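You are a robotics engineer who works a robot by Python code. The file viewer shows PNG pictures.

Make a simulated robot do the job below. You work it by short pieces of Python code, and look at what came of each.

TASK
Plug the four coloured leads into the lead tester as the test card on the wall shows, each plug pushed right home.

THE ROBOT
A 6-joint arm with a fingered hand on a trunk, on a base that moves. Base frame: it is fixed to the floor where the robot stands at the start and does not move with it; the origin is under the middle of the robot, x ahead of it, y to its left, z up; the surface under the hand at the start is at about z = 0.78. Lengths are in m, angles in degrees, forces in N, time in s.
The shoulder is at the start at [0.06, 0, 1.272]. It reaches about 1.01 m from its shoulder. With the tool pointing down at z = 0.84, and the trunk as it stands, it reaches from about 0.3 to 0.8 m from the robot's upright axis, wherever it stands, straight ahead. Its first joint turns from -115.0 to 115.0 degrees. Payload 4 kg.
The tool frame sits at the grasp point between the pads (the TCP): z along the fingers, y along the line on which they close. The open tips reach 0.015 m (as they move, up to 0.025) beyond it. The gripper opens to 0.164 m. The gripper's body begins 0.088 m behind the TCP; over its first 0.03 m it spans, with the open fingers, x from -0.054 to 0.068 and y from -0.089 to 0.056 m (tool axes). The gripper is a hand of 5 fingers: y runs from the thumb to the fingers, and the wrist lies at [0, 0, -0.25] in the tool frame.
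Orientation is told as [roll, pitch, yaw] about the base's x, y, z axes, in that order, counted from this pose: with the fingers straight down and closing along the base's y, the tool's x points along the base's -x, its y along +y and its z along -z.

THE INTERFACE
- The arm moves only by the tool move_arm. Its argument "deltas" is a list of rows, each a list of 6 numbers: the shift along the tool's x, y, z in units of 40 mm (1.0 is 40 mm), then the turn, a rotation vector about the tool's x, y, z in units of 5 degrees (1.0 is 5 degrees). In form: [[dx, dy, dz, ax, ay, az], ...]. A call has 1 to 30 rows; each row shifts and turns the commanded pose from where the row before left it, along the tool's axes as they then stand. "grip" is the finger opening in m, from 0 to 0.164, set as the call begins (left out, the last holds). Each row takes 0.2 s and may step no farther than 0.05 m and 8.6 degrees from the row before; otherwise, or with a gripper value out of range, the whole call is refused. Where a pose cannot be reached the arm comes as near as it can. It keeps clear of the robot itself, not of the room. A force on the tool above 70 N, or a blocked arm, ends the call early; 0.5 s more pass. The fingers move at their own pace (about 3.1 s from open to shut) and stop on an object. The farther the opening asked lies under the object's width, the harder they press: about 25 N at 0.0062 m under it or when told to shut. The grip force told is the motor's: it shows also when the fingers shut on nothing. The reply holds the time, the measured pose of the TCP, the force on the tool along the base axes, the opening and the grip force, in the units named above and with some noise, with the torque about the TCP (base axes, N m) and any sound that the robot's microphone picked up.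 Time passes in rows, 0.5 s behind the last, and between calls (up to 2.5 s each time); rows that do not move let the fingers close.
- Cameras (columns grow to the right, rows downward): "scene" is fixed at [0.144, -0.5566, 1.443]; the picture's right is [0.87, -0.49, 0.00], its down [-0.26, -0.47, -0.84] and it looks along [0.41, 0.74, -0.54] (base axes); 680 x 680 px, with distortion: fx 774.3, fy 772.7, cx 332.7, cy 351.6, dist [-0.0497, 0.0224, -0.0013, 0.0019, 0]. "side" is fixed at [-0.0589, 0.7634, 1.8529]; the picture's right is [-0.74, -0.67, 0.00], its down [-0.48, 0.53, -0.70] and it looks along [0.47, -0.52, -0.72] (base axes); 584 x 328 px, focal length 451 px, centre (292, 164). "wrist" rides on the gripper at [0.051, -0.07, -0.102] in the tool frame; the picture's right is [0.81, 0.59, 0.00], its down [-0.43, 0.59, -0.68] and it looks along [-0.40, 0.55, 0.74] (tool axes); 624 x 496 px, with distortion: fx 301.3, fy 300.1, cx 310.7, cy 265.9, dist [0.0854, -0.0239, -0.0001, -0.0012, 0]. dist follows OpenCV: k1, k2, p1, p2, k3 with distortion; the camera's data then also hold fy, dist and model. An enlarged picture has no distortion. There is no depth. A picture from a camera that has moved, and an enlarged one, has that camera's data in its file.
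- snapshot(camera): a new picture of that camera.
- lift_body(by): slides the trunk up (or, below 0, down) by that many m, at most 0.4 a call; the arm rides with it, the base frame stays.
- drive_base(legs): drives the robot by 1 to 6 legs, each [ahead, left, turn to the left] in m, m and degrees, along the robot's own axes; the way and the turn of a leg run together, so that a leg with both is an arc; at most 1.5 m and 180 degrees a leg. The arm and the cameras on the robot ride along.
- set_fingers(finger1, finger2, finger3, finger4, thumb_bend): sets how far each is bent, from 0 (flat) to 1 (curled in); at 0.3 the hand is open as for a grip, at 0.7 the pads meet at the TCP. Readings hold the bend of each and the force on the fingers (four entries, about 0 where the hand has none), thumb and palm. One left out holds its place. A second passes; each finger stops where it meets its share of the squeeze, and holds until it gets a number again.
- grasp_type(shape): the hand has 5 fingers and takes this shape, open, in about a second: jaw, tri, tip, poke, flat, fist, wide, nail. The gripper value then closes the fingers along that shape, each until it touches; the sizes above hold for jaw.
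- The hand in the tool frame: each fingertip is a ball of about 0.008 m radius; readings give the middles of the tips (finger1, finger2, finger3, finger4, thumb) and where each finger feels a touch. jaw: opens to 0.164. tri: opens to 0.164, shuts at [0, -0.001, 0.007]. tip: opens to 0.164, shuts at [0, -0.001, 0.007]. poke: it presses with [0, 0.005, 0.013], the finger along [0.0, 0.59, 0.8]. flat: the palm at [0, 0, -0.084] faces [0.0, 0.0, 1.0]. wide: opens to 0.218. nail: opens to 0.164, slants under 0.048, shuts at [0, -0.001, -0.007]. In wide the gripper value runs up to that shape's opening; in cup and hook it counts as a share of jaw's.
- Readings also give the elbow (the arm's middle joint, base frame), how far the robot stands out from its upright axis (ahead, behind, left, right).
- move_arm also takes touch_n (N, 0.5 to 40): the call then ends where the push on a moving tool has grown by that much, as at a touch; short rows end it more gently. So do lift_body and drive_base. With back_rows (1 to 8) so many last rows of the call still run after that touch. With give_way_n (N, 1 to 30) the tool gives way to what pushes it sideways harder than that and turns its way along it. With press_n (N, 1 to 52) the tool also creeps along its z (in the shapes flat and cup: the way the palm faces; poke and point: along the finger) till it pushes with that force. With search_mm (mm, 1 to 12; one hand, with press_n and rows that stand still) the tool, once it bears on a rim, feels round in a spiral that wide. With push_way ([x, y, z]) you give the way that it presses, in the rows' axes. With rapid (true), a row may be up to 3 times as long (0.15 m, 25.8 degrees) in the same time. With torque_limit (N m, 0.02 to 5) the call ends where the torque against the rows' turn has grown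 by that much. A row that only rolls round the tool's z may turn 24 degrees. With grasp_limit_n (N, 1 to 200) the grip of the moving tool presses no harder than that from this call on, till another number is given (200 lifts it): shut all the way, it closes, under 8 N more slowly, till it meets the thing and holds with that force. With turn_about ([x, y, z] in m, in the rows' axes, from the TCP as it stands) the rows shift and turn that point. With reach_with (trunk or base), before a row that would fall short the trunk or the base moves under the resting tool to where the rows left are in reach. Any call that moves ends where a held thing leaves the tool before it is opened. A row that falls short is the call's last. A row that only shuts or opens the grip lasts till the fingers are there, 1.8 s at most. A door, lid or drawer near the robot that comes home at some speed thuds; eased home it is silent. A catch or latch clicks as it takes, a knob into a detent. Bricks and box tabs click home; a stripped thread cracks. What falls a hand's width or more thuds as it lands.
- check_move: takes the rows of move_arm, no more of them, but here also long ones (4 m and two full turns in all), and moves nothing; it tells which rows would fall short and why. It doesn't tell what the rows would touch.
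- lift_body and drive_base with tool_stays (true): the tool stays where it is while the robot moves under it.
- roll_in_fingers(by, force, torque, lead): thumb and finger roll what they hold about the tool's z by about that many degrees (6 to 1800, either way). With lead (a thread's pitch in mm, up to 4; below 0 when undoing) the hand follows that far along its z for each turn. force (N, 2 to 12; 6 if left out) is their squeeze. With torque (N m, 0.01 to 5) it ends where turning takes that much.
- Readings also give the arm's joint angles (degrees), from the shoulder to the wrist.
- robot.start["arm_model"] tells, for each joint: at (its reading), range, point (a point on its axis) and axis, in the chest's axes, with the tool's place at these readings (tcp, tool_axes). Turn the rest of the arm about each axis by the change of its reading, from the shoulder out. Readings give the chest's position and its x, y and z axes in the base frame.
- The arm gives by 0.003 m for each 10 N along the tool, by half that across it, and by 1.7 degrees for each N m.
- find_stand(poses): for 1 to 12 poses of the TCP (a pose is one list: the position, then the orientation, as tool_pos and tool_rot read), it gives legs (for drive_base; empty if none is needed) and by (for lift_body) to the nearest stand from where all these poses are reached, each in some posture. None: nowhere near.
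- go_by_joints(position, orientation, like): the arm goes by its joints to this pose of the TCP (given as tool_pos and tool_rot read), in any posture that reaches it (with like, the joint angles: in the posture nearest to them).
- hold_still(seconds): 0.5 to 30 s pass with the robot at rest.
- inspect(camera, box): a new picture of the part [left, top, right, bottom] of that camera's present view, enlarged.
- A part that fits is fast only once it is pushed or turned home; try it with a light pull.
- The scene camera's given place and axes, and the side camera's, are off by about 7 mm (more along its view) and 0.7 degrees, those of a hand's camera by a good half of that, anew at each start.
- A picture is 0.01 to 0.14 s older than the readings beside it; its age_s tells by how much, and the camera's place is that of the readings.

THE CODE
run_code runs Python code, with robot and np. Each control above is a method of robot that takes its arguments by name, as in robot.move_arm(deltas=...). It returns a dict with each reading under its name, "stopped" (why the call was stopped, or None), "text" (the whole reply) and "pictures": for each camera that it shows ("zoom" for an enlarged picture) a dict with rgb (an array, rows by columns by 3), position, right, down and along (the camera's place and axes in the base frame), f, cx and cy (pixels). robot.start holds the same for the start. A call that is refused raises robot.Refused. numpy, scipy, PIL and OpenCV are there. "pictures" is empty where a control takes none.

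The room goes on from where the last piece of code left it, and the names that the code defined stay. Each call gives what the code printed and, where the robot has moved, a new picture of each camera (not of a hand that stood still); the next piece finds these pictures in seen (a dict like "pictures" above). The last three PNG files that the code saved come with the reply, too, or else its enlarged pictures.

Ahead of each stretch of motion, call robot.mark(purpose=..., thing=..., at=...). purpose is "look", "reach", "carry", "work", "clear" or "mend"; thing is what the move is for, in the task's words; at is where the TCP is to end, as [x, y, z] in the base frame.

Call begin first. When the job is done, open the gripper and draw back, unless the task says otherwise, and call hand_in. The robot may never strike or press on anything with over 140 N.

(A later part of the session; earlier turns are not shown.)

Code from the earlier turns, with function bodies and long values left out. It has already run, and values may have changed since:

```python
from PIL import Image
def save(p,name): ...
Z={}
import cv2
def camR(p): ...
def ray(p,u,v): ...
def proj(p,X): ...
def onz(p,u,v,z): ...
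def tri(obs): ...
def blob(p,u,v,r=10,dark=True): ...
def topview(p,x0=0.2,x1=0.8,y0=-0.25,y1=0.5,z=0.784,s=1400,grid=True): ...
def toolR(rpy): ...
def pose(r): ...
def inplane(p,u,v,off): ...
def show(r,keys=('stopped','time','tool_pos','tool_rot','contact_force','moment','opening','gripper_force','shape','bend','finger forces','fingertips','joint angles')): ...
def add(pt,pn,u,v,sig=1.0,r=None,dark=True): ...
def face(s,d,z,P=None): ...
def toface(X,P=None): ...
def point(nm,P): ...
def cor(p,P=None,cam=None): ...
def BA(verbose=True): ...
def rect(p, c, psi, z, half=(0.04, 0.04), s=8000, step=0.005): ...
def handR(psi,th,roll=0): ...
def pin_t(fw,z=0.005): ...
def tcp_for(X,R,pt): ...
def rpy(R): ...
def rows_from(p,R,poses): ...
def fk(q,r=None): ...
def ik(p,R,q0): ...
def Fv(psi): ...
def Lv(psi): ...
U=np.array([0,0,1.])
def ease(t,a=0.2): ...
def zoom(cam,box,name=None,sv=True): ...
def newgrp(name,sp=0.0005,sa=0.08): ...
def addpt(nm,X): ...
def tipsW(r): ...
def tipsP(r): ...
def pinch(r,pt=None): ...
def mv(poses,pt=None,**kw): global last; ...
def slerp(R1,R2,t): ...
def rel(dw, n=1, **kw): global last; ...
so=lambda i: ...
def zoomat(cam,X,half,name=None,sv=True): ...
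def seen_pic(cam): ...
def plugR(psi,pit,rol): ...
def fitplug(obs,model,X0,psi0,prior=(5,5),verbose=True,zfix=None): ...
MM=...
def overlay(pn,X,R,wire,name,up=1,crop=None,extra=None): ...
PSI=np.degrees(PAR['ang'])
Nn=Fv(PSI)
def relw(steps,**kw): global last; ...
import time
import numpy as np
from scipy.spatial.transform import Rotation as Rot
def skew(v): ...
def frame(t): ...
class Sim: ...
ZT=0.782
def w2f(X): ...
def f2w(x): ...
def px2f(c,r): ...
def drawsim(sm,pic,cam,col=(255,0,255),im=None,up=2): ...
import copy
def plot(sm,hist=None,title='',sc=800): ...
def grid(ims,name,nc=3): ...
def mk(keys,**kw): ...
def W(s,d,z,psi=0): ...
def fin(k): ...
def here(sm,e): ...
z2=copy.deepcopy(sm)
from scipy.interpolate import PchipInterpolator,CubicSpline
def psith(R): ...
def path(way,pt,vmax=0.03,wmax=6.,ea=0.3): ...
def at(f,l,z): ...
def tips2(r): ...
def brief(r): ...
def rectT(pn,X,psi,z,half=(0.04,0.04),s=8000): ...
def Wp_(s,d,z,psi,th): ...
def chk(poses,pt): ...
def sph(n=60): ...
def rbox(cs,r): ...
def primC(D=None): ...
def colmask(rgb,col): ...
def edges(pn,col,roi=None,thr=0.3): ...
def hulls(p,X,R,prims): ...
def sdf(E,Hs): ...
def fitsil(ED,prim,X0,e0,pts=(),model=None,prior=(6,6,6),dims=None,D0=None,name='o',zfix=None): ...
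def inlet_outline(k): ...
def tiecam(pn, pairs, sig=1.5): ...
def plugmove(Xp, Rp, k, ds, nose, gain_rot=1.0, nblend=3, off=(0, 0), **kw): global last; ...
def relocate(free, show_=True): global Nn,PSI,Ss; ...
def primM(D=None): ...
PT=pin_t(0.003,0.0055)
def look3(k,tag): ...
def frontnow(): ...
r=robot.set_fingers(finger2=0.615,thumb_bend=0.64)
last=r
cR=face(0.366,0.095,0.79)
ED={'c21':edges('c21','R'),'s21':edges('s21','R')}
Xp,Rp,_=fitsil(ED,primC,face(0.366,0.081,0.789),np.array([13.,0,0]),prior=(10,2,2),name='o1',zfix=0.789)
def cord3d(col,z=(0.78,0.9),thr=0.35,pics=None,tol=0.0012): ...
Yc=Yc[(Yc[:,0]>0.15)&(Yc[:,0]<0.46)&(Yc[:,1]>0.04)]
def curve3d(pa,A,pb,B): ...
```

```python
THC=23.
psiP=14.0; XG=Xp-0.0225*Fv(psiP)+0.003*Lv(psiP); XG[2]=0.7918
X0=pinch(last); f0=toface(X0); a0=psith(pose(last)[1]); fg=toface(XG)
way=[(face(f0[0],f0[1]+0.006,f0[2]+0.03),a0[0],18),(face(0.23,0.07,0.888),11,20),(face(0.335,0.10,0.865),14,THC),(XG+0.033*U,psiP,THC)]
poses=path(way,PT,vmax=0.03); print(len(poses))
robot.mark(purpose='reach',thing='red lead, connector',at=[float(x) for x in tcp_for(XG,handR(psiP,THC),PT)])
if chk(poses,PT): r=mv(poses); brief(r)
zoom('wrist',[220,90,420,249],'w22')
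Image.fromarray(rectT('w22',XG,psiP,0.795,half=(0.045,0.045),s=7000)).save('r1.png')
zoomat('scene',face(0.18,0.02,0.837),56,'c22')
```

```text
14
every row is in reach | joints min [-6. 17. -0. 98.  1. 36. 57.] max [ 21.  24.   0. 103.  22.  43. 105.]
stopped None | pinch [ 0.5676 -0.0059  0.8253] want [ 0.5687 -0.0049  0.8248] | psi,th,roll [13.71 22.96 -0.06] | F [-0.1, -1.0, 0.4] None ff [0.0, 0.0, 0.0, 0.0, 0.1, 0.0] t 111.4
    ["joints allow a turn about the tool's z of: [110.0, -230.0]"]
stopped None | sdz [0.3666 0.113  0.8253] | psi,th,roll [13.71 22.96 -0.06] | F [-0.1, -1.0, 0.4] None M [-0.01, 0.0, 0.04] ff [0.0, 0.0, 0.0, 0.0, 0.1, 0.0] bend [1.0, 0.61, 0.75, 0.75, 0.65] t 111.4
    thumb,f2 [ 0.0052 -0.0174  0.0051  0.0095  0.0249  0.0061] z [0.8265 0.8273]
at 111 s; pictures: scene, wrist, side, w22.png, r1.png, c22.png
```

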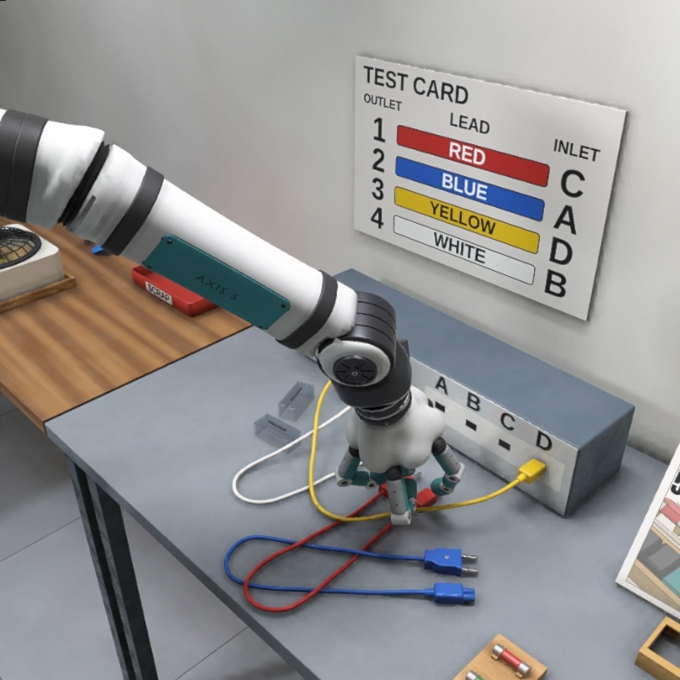

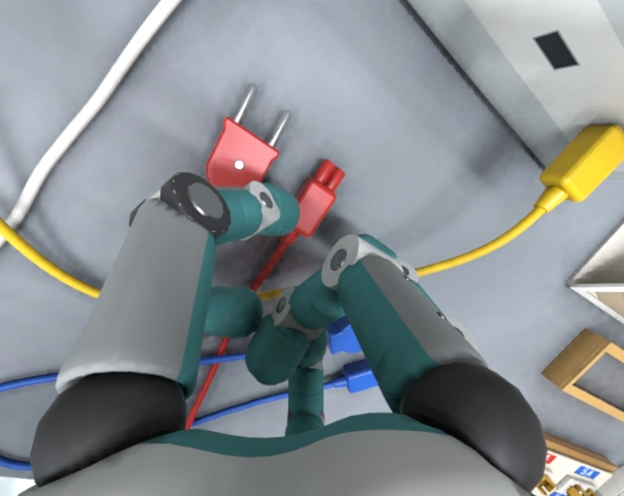

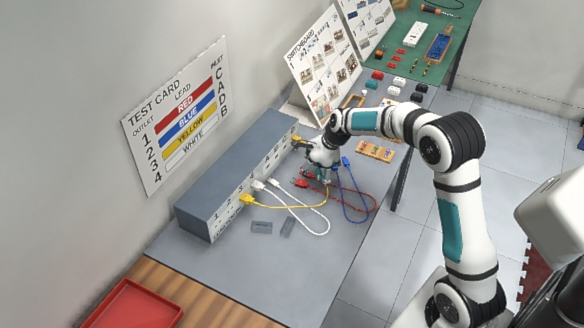

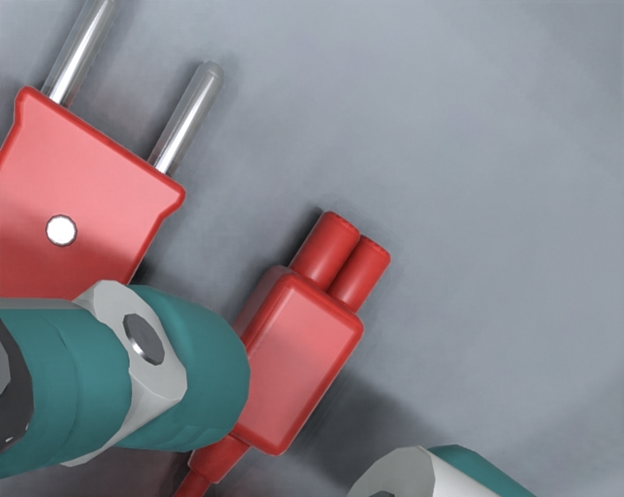

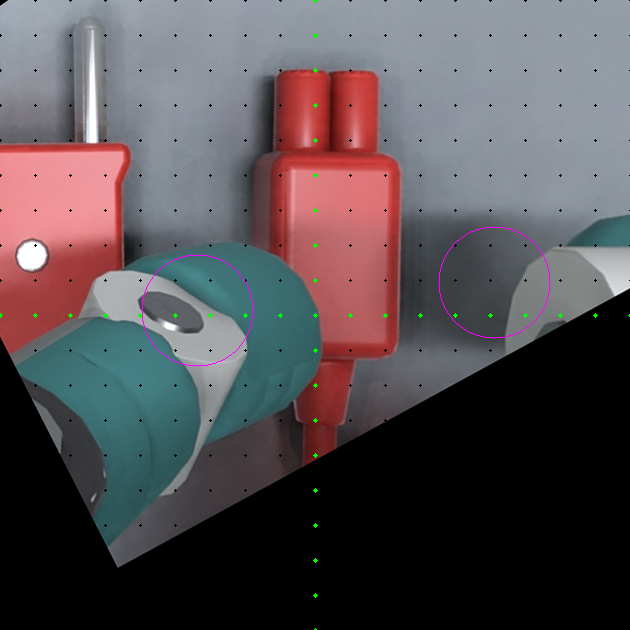

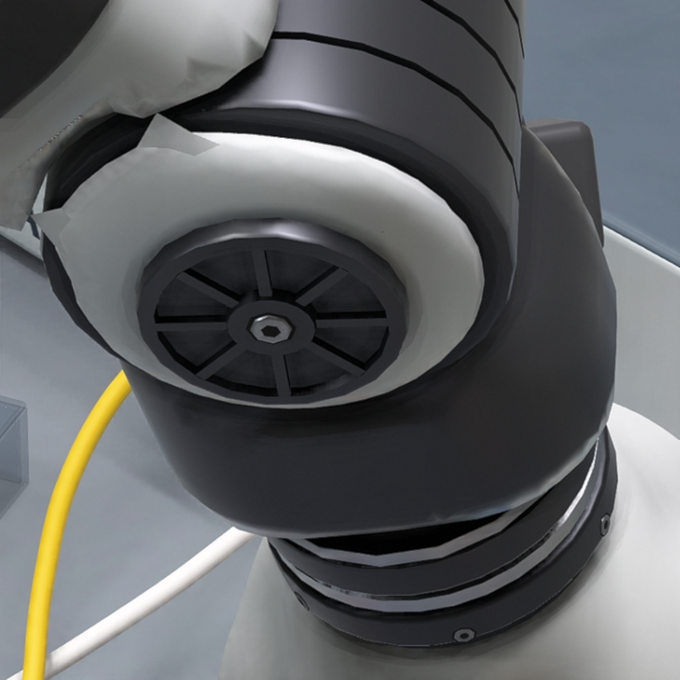

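```python
X0=pinch(last); XG2=np.array([X0[0],X0[1],0.7918])+0.0012*Fv(13.5)
r=mv(path([(XG2+0.012*U,13.5,THC),(XG2,13.5,THC)],PT,vmax=0.008),touch_n=3.5); brief(r)
if not r['stopped']:
    r=robot.set_fingers(finger2=0.8,thumb_bend=0.8); last=r; brief(r)
zoom('wrist',[250,130,410,257],'w23'); zoomat('scene',pinch(last)+0.01*Nn,56,'c23')
```

```text
stopped None | pinch [ 0.5682 -0.0034  0.7923] want [ 0.5687 -0.0057  0.7918] | psi,th,roll [13.71 22.96 -0.06] | F [0.0, 0.1, 0.1] None ff [0.0, 0.0, 0.1, 0.0, 0.0, 0.0] t 113.5
    ["joints allow a turn about the tool's z of: [110.0, -220.0]"]
stopped None | sdz [0.3643 0.1119 0.7923] | psi,th,roll [13.71 22.96 -0.06] | F [0.0, 0.1, 0.1] None M [0.03, 0.02, -0.03] ff [0.0, 0.0, 0.1, 0.0, 0.0, 0.0] bend [1.0, 0.61, 0.75, 0.75, 0.65] t 113.5
    thumb,f2 [ 0.0043 -0.0149  0.0011  0.0095  0.0249  0.0061] z [0.7969 0.7943]
stopped None | sdz [0.3637 0.112  0.7933] | psi,th,roll [13.68 23.03 -0.18] | F [-1.1, 0.6, 2.2] [-0.15, 0.66, 1.69] M [-0.06, 0.05, -0.03] ff [0.0, 14.8, 0.1, 0.0, 16.0, 0.0] bend [1.0, 0.56, 0.75, 0.75, 0.82] t 114.5
    ['touch: [-, [0.0173, 0.0271, 0.0073], -, -, [0.0051, 0.0136, 0.0003]]']
    thumb,f2 [-0.003   0.0098 -0.0073  0.0088  0.0338  0.011 ] z [0.8028 0.7906]
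at 115 s; pictures: scene, wrist, side, w23.png, c23.png
```

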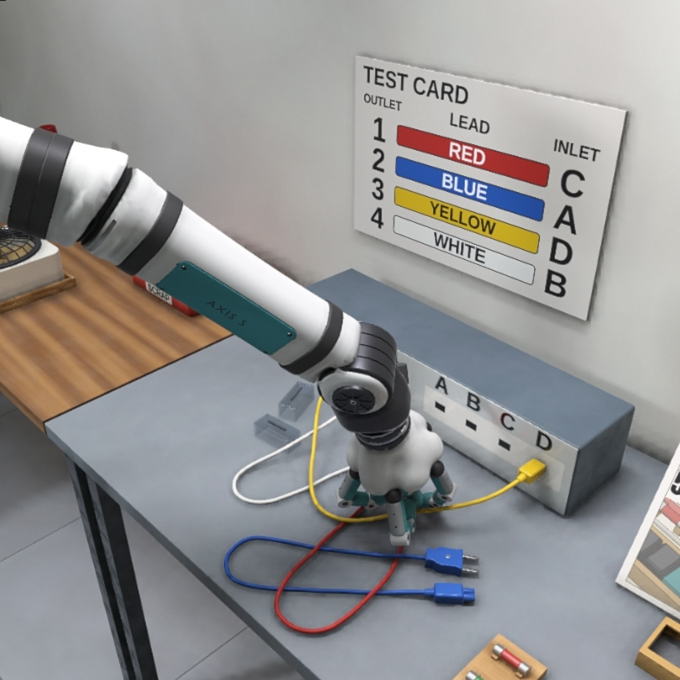

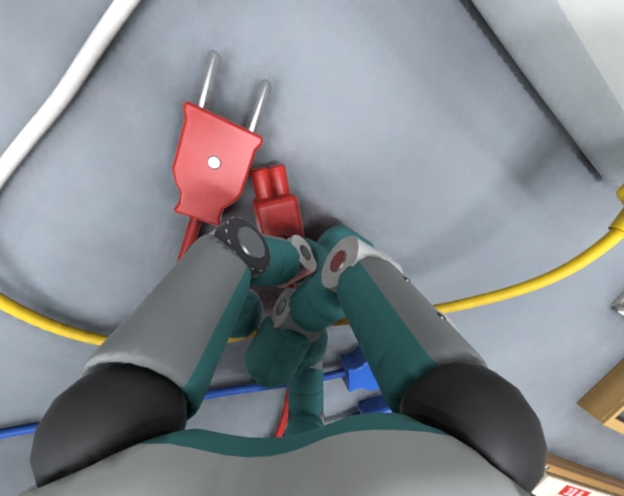

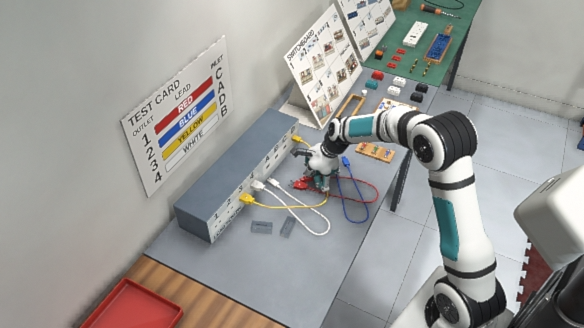

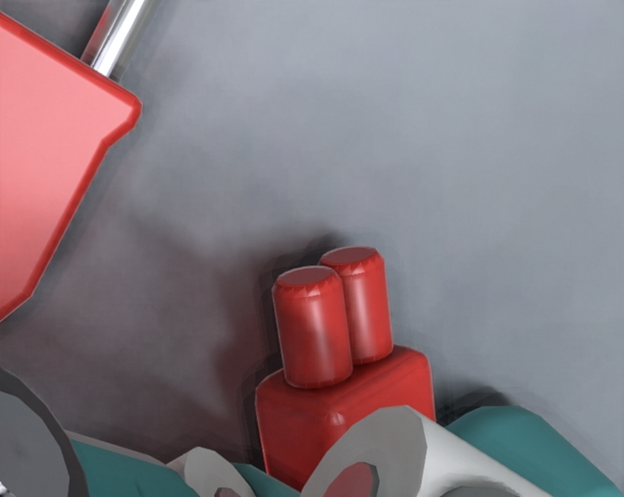

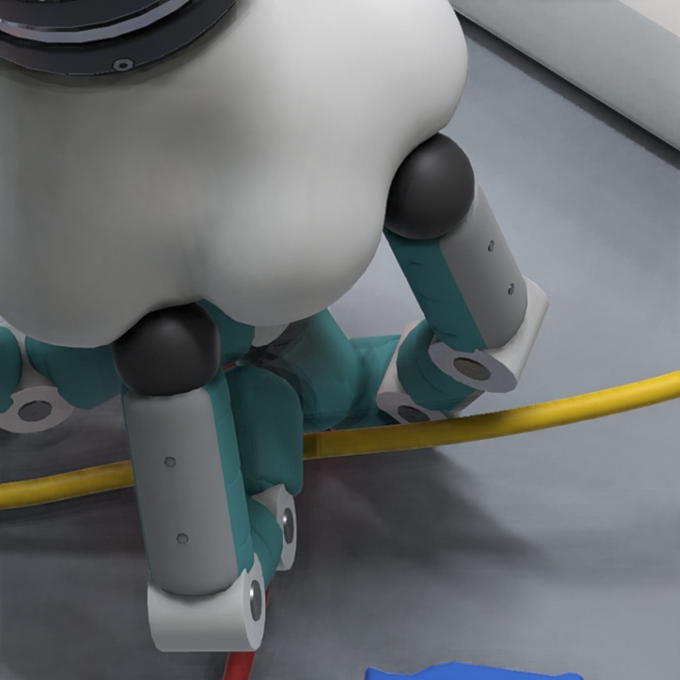

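```python
robot.mark(purpose='mend',thing='red lead, connector: new grip',at=[float(x) for x in pose(last)[0]])
r=robot.set_fingers(finger2=0.6,thumb_bend=0.64); last=r; brief(r)
r=robot.hold_still(seconds=0.5); last=r; brief(r)
zoom('wrist',[200,100,420,275],'w23'); zoomat('side',pinch(last)+0.01*Nn,48,'s23')
Xc=pinch(last); Image.fromarray(rectT('w23',Xc,13.7,0.795,half=(0.05,0.05),s=6500)).save('r1.png')
```

```text
stopped None | sdz [0.3638 0.1119 0.7918] | psi,th,roll [13.72 22.87 -0.03] | F [-0.9, -0.7, 0.5] [0.04, -0.13, 0.33] M [0.01, 0.01, -0.02] ff [0.0, 0.0, 0.1, 0.0, 0.0, 0.0] bend [1.0, 0.6, 0.75, 0.75, 0.62] t 116.5
    thumb,f2 [ 0.0068 -0.0199  0.0034  0.0085  0.0267  0.0055] z [0.7952 0.7939]
stopped None | sdz [0.3638 0.1119 0.7918] | psi,th,roll [13.72 22.87 -0.03] | F [0.5, -0.1, 0.0] [0.35, 0.12, -0.15] M [-0.02, -0.02, 0.02] ff [0.0, 0.0, 0.0, 0.0, 0.0, 0.1] bend [1.0, 0.6, 0.75, 0.75, 0.65] t 117.0
    thumb,f2 [ 0.0048 -0.0139  0.002   0.0085  0.0267  0.0055] z [0.7957 0.7939]
at 117 s; pictures: scene, wrist, side, w23.png, s23.png, r1.png
```

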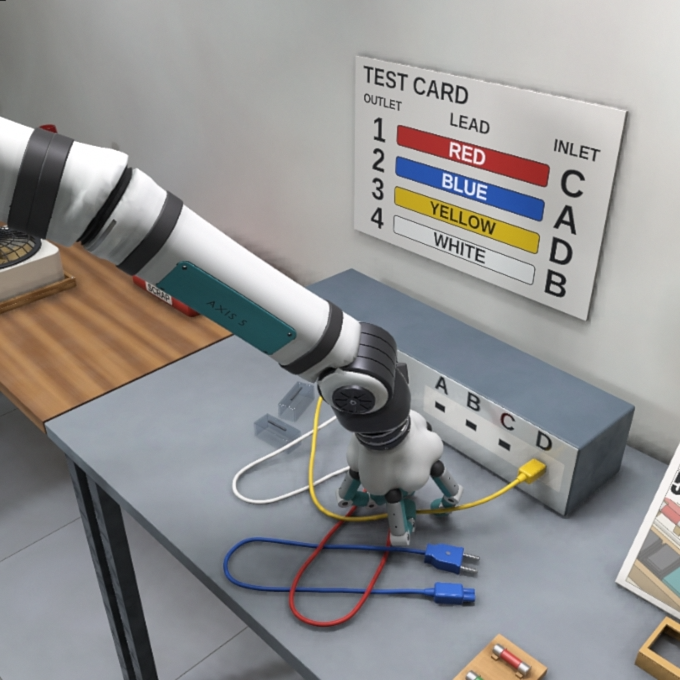

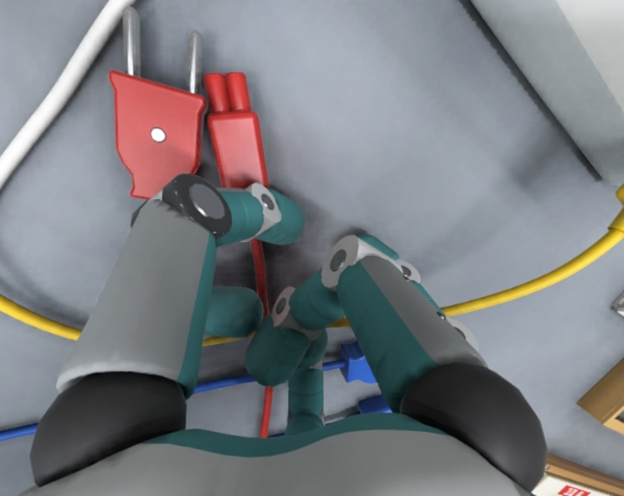

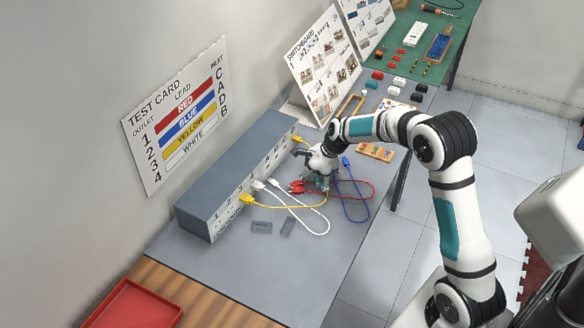

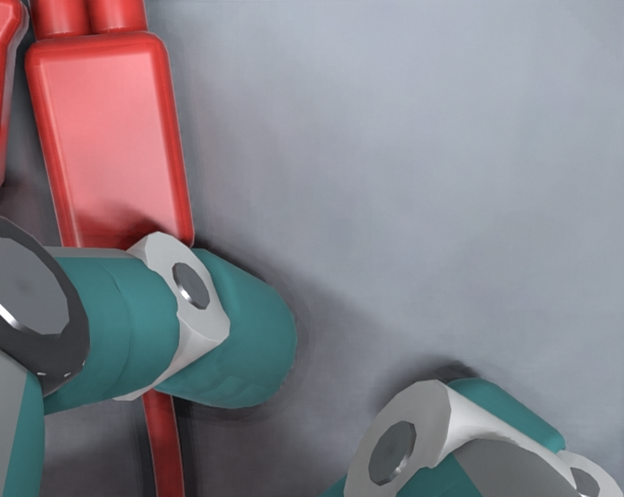

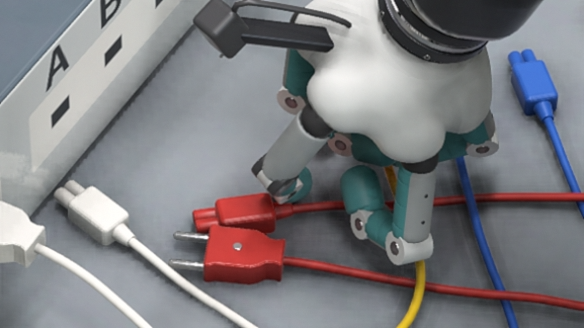

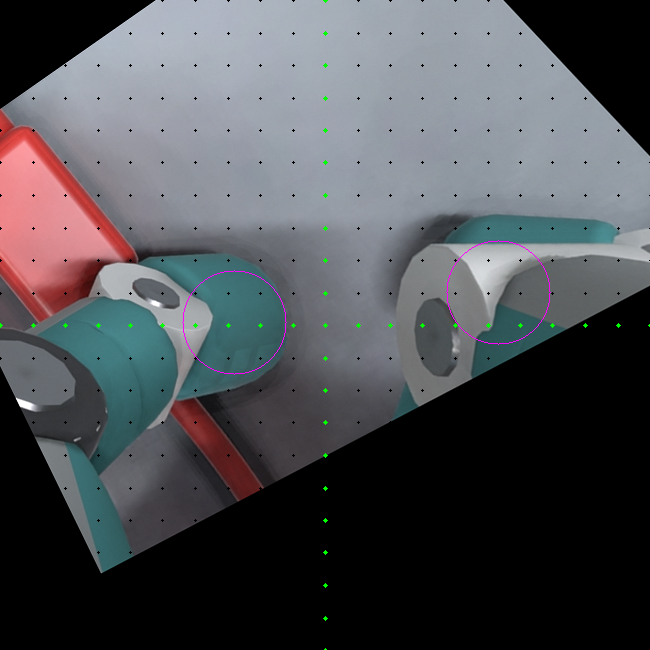

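```python
zoom('wrist',[70,0,330,207],'w24')
cC=onz(cor(seen['wrist'],cam='wrist'),231,112,0.795); cM=onz(cor(seen['wrist'],cam='wrist'),158,135,0.7968)
ED={'w24':edges('w24','R'),'s23':edges('s23','R')}
XM,RM,_=fitsil(ED,primM,cM+0.0155*Fv(42)-0.0078*U,np.array([42.,0,0]),pts=[('sw','s23',237,246,.5),('pL','s23',174,263),('pR','s23',178,236)],model=MM,prior=(10,1,1),name='o1',zfix=0.7892)
XC,RC,_=fitsil(ED,primC,cC-0.006*U,np.array([52.,0,0]),prior=(10,1,1),name='o2',zfix=0.789)
```

```text
front sdz [0.288  0.0939 0.7892] psi-PSI,pitch,roll [22.5   0.05  2.9 ]  {'w24': (345, 1.17), 's23': (85, 0.88)}
front sdz [0.3104 0.0878 0.7901] psi-PSI,pitch,roll [40.85 -1.7  -0.89]  {'w24': (324, 1.0), 's23': (73, 0.86)}
at 117 s; pictures: w24.png, o1.png, o2.png
```

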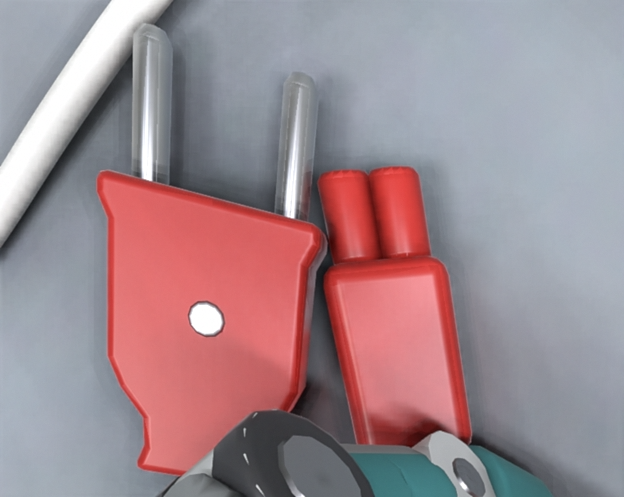

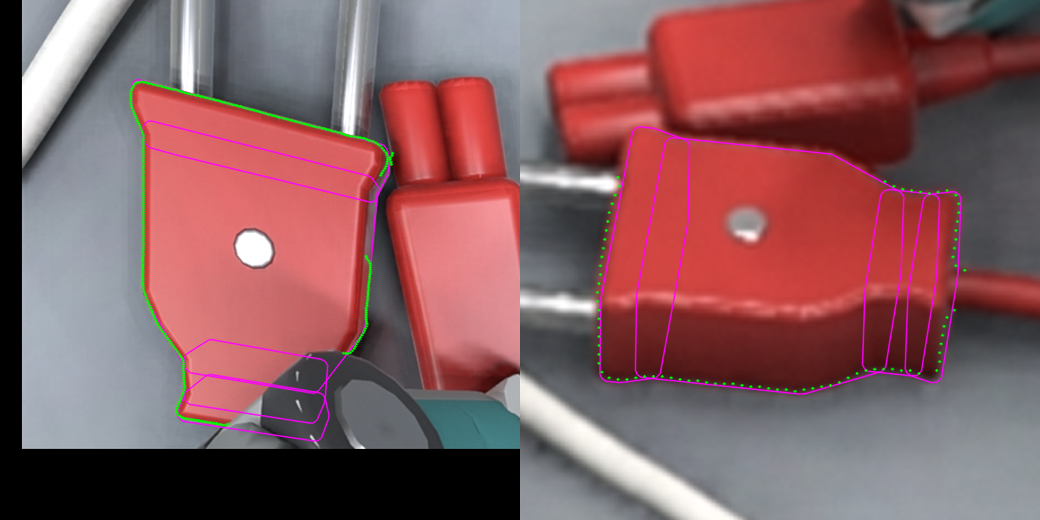

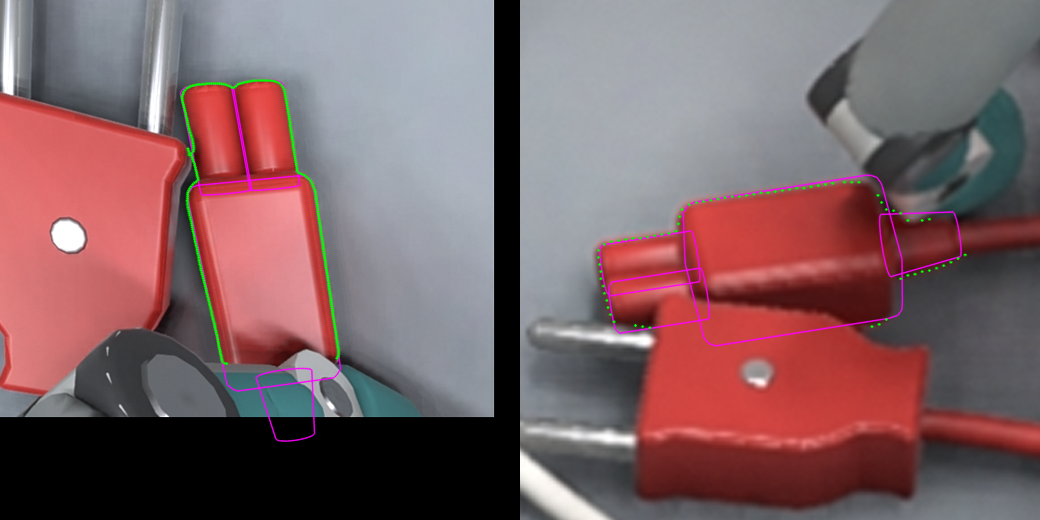

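```python
t0=time.time(); s0=copy.deepcopy(z2)
iM,iC=s0.ends['RM'],s0.ends['RC']
s0.fix[iM]=(s0.c[iM].copy(),s0.R[iM].copy())
s0.move('RM',[W(0.288,0.09,0.007,22)],ds=0.003); s0.move('RC',[W(0.312,0.084,0.007,41)],ds=0.003); del s0.fix[iM],s0.fix[iC]
for i in range(6): s0.step()
s0.hist=[]; print(s0.state('RM'),s0.state('RC')); ims=[plot(s0,title='now')]
sm=copy.deepcopy(s0); sm.move('RC',[W(0.335,0.10,0.025,30),W(0.385,0.075,0.05,8)]+fin('C'),ds=0.003); print('C first',sm.state('RM')); ims.append(plot(sm,title='C7 first'))
sm=copy.deepcopy(s0); sm.move('RC',[W(0.35,0.115,0.02,25),W(0.40,0.11,0.04,5),W(0.405,0.06,0.055,0)]+fin('C'),ds=0.003); print('C first 2',sm.state('RM')); ims.append(plot(sm,title='C7 first wide'))
print(time.time()-t0); grid(ims,'o1.png',3)
```

```text
s 0.289 d 0.089 z 0.007 psi 18 pit -0 roll 0 s 0.312 d 0.082 z 0.007 psi 26 pit 1 roll -0
C first s 0.283 d 0.082 z 0.007 psi 23 pit 0 roll 0
C first 2 s 0.283 d 0.083 z 0.007 psi 24 pit 0 roll 0
36.27454614639282
at 117 s; pictures: o1.png
```

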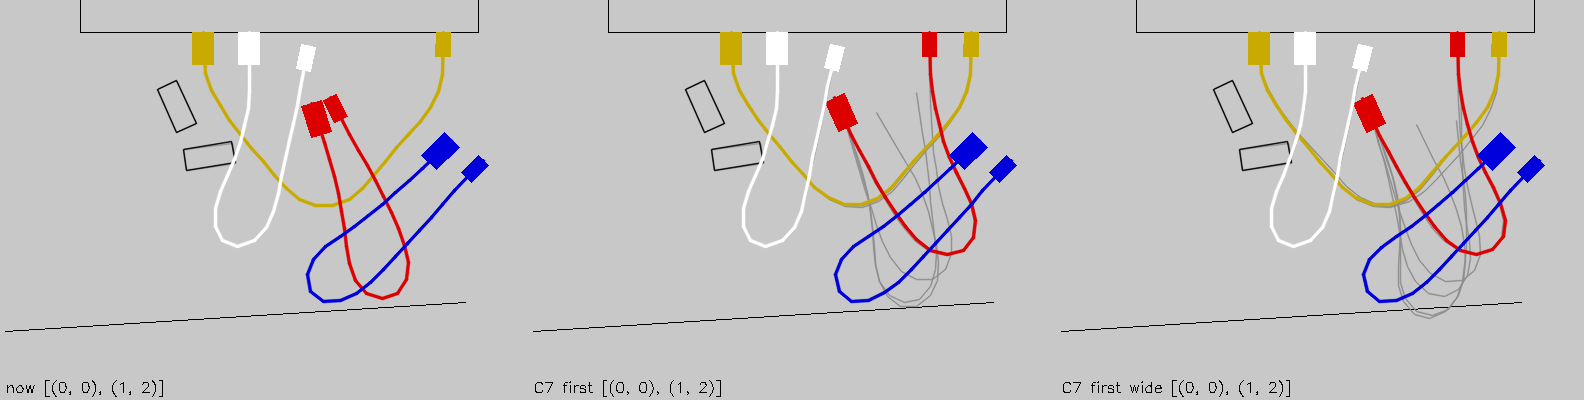

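```python
psiP=PSI+40.9; F_,L_=Fv(psiP),Lv(psiP)
def at(f,l,z): X=XC+f*F_+l*L_; return np.array([X[0],X[1],z])
X0=pinch(last); zz=0.790
robot.mark(purpose='mend',thing='red lead, connector: new grip',at=[float(x) for x in tcp_for(at(-0.022,0.003,zz),handR(psiP,THC),PT)])
poses=path([(X0+0.024*U,18,THC,0),(at(-0.041,0.001,0.818),psiP-3,THC,-2),(at(-0.041,0.001,0.806),psiP,THC,-2)],PT,vmax=0.014,wmax=6)
if chk(poses,PT): r=mv(poses); brief(r)
zoom('wrist',[200,80,420,255],'w25')
Image.fromarray(rectT('w25',at(-0.022,0,0.79),psiP,0.795,half=(0.05,0.05),s=6500)).save('r1.png')
```

```text
every row is in reach | joints min [20. 25. -0. 99. 24. 32. 13.] max [ 22.  29.   0. 105.  29.  49.  55.]
stopped None | pinch [0.5558 0.0212 0.8074] want [0.5549 0.0221 0.806 ] | psi,th,roll [53.01 23.14 -1.69] | F [0.8, 0.8, 0.1] None ff [0.0, 0.0, 0.0, 0.0, 0.0, 0.1] t 119.6
    ["joints allow a turn about the tool's z of: [160.0, -180.0]"]
stopped None | sdz [0.3376 0.1188 0.8074] | psi,th,roll [53.01 23.14 -1.69] | F [0.8, 0.8, 0.1] None M [0.02, -0.02, 0.03] ff [0.0, 0.0, 0.0, 0.0, 0.0, 0.1] bend [1.0, 0.6, 0.75, 0.75, 0.65] t 119.6
    thumb,f2 [ 0.0058 -0.0179  0.0054  0.0083  0.0272  0.007 ] z [0.8081 0.8089]
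at 120 s; pictures: scene, wrist, side, w25.png, r1.png
```

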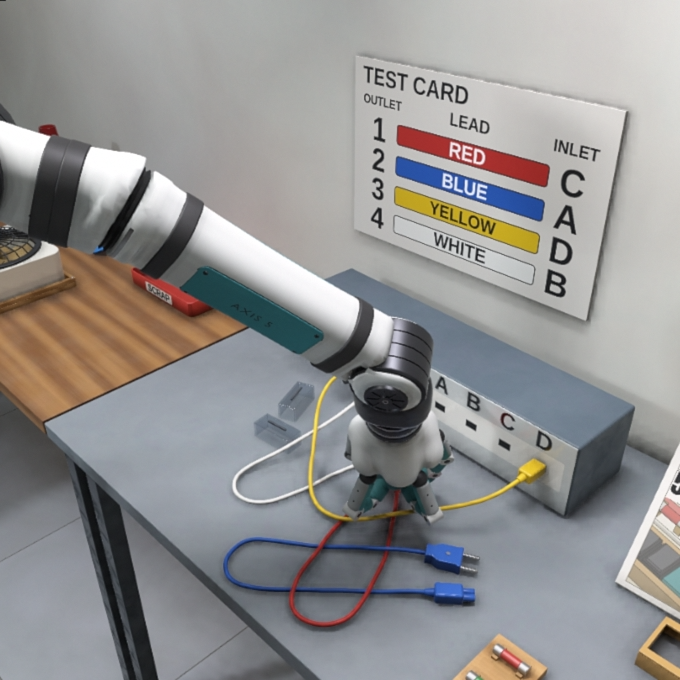

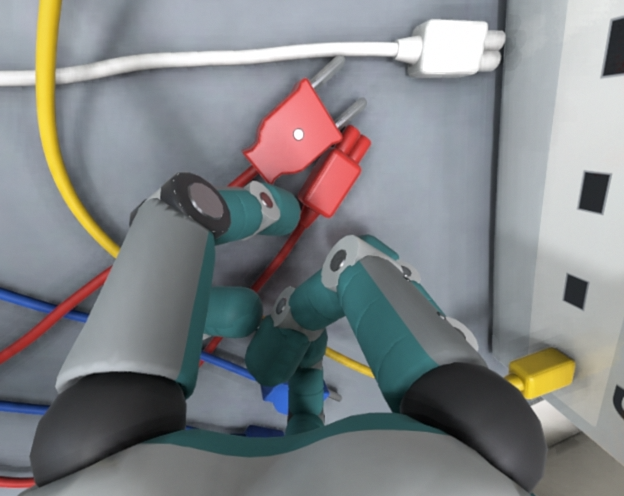

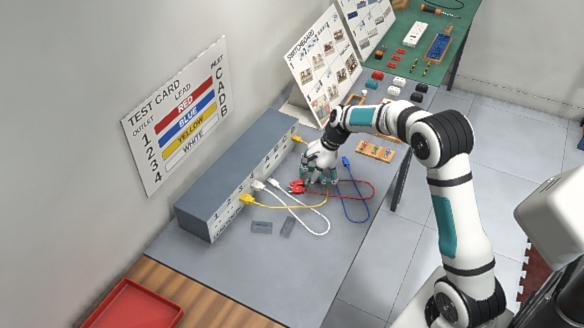

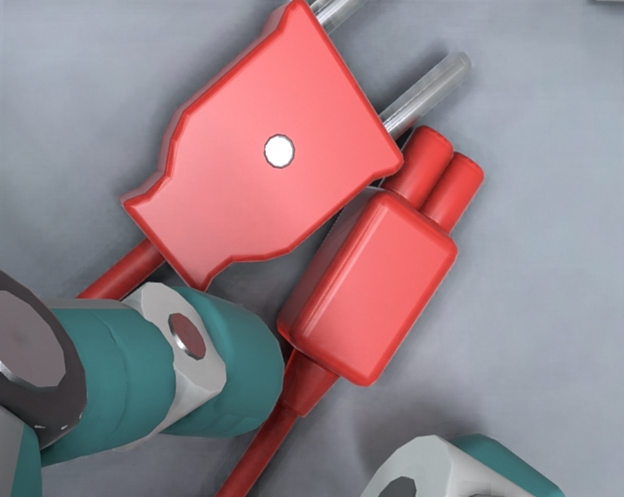

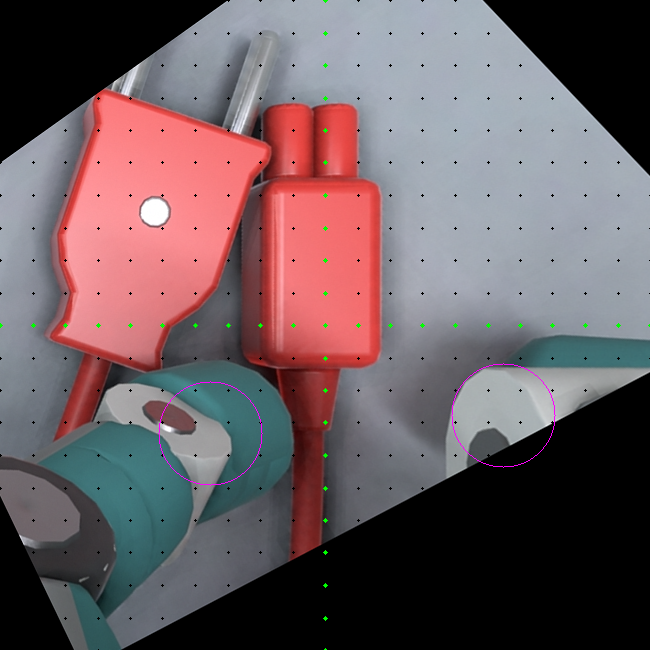

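```python
X0=pinch(last); d_=X0-XC; print(d_@F_,d_@L_)
poses=path([(at(-0.041,0.0,0.7925),psiP,THC,-2),(at(-0.039,0.001,zz),psiP,THC,-2),(at(-0.032,0.004,zz),psiP,THC,-2),(at(-0.0215,0.004,zz),psiP,THC,-2)],PT,vmax=0.005)
r=mv(poses,touch_n=4); brief(r)
zoom('wrist',[220,100,420,259],'w25')
Image.fromarray(rectT('w25',pinch(last),psiP,0.795,half=(0.045,0.045),s=7000)).save('r1.png')
```

```text
-0.04128679008162096 -0.0002179745702572739
stopped None | pinch [0.5635 0.0387 0.7907] want [0.5643 0.0395 0.79  ] | psi,th,roll [52.82 23.18 -2.19] | F [-0.4, -0.5, 1.1] None ff [0.1, 0.0, 0.1, 0.0, 1.1, 0.0] t 122.3
    ['touch: [-, -, -, -, [0.001, -0.0286, 0.0026]]', "joints allow a turn about the tool's z of: [160.0, -180.0]"]
stopped None | sdz [0.322  0.1076 0.7907] | psi,th,roll [52.82 23.18 -2.19] | F [-0.4, -0.5, 1.1] None M [0.0, -0.01, 0.03] ff [0.1, 0.0, 0.1, 0.0, 1.1, 0.0] bend [1.0, 0.6, 0.75, 0.75, 0.65] t 122.3
    ['touch: [-, -, -, -, [0.001, -0.0286, 0.0026]]']
    thumb,f2 [ 0.0042 -0.014   0.0016  0.0083  0.0272  0.007 ] z [0.7943 0.7925]
at 122 s; pictures: scene, wrist, side, w25.png, r1.png
```

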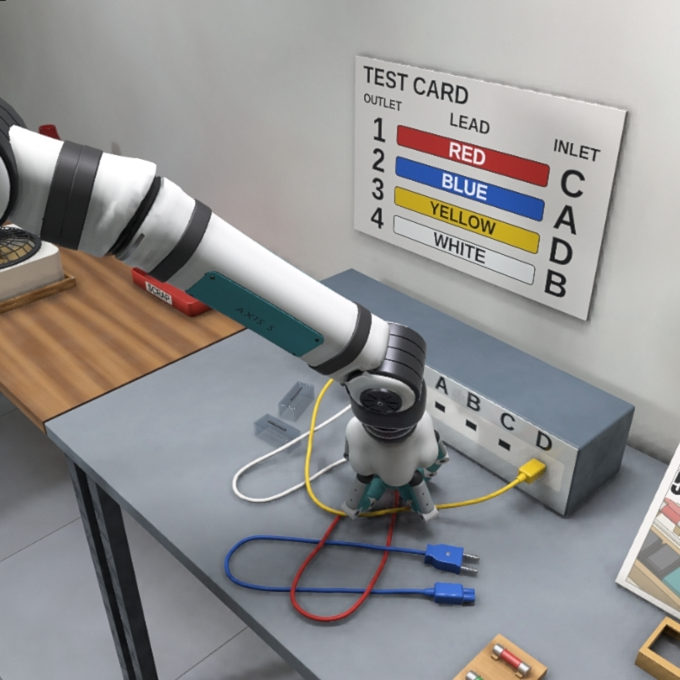

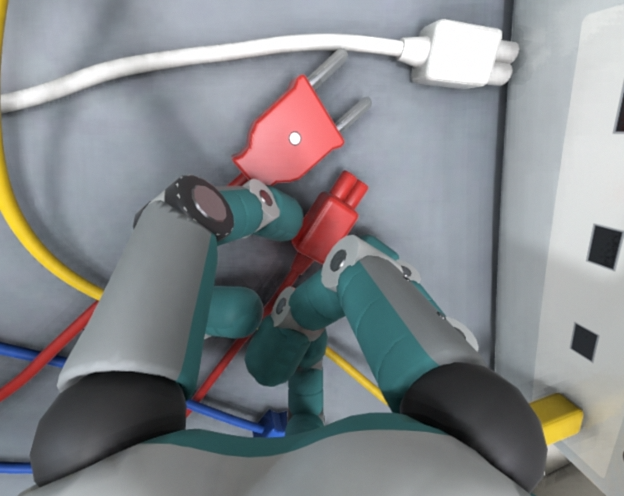

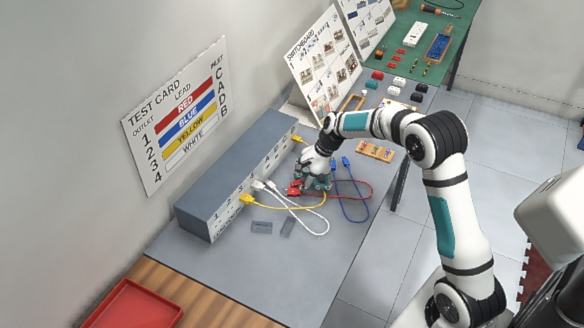

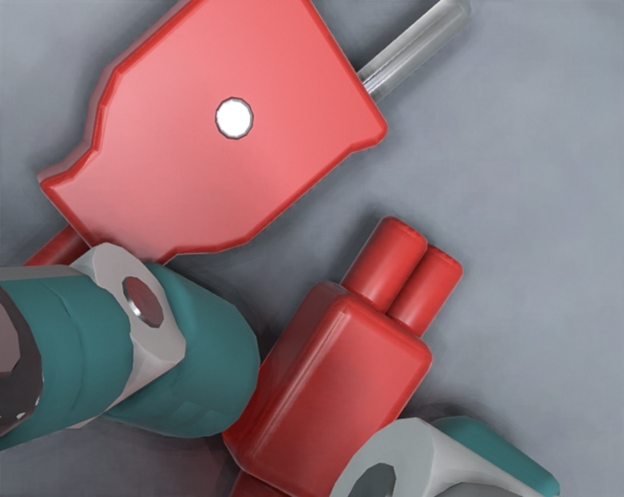

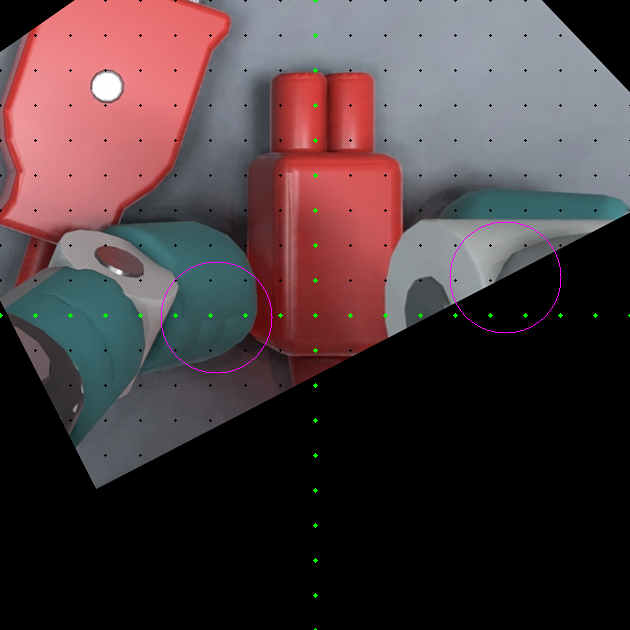

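```python
r=relw([0.0025*F_-0.001*U-0.0005*L_])
r=robot.set_fingers(finger2=0.70,thumb_bend=0.68); last=r; brief(r)
zoom('wrist',[220,100,420,259],'w25'); zoomat('side',pinch(last)+0.01*F_,48,'s25')
```

```text
stopped None | sdz [0.3202 0.1046 0.7896] | psi,th,roll [52.82 23.18 -2.19] | F [0.7, -0.7, 1.0] None M [0.06, 0.0, 0.0] ff [0.0, 0.0, 0.0, 0.0, 1.8, 0.0] bend [1.0, 0.6, 0.75, 0.75, 0.65] t 123.1
    ['touch: [-, -, -, -, [0.0, -0.0292, 0.0]]']
    thumb,f2 [ 0.0038 -0.0137  0.0016  0.0083  0.0272  0.007 ] z [0.793  0.7914]
stopped None | sdz [0.3214 0.1032 0.7935] | psi,th,roll [52.62 23.22 -2.69] | F [-0.9, -2.7, 8.3] [-1.08, -1.27, 4.28] M [-0.15, -0.22, -0.1] ff [0.0, 9.8, 0.0, 0.0, 2.6, 0.0] bend [1.0, 0.6, 0.75, 0.75, 0.68] t 124.4
    ['touch: [-, [0.0111, 0.0192, 0.0184], -, -, [0.0018, -0.003, 0.0041]]']
    thumb,f2 [ 0.0032 -0.0084  0.0024  0.0081  0.0217  0.0122] z [0.796  0.7904]
at 125 s; pictures: scene, wrist, side, w25.png, s25.png
```

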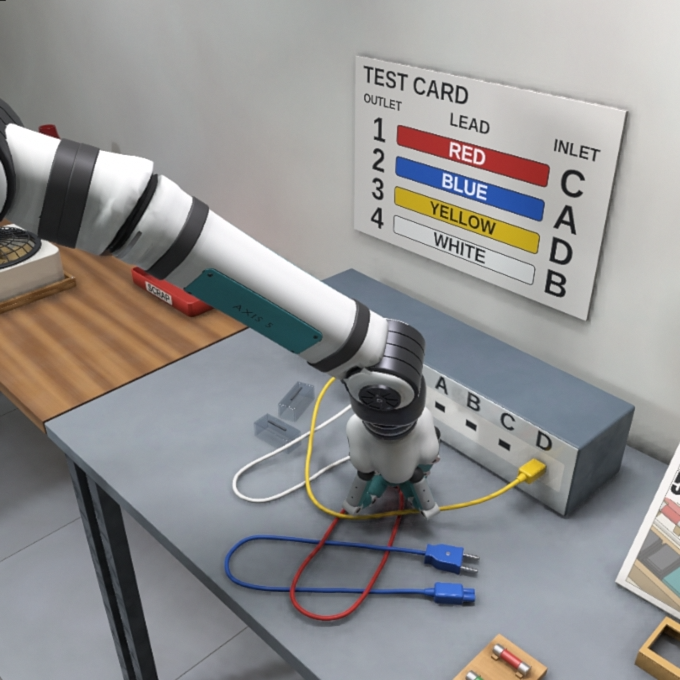

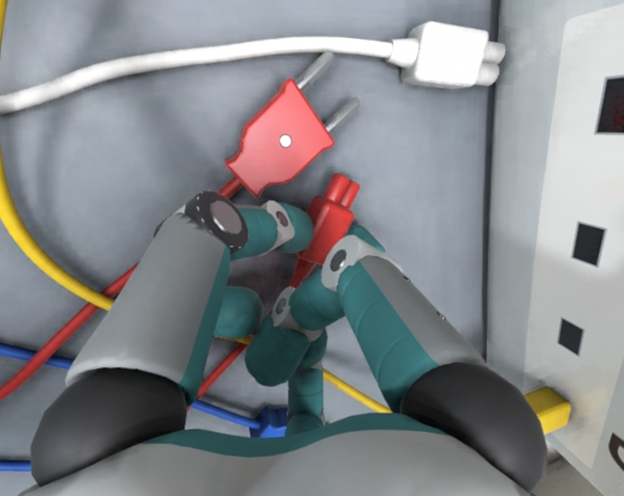

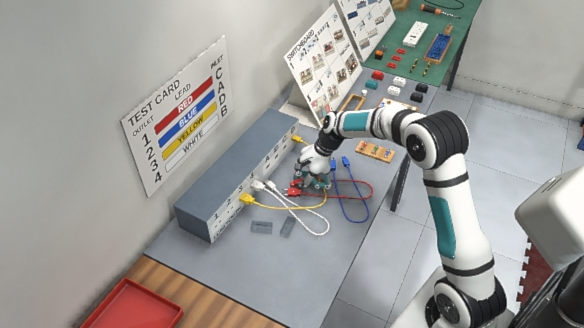

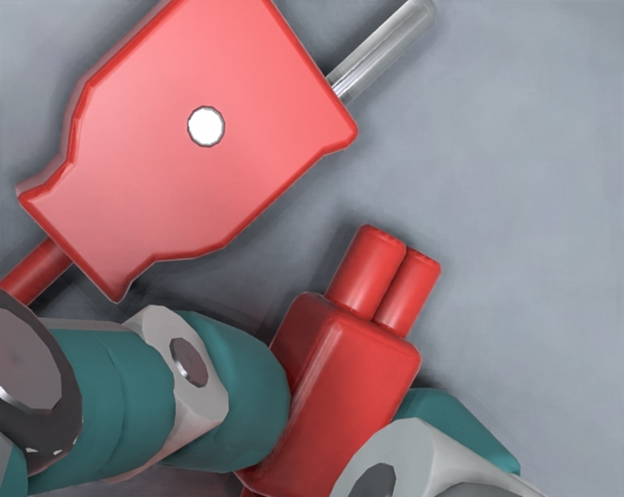

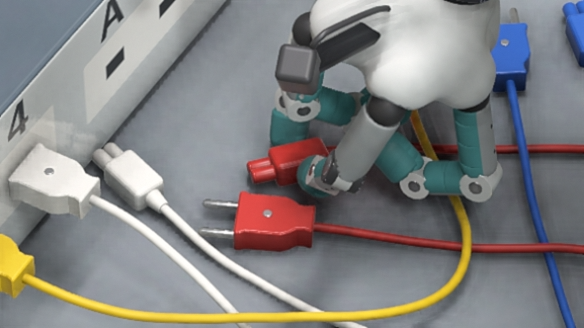

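```python
r=robot.set_fingers(finger2=0.83,thumb_bend=0.77); last=r; brief(r)
zoom('wrist',[250,130,410,257],'w25'); zoomat('side',pinch(last)+0.01*F_,48,'s25')
```

```text
stopped None | sdz [0.3192 0.1062 0.7939] | psi,th,roll [52.8  23.28 -2.52] | F [-3.8, -0.4, 9.3] [-3.35, -0.64, 8.99] M [-0.09, -0.17, -0.02] ff [0.0, 17.0, 0.0, 0.0, 13.8, 0.0] bend [1.0, 0.59, 0.75, 0.75, 0.72] t 125.6
    ['touch: [-, [0.0115, 0.0191, 0.0154], -, -, [0.0029, -0.0003, 0.0074]]']
    thumb,f2 [ 0.0017 -0.0031  0.0031  0.0073  0.0249  0.013 ] z [0.7955 0.7898]
at 126 s; pictures: scene, wrist, side, w25.png, s25.png
```

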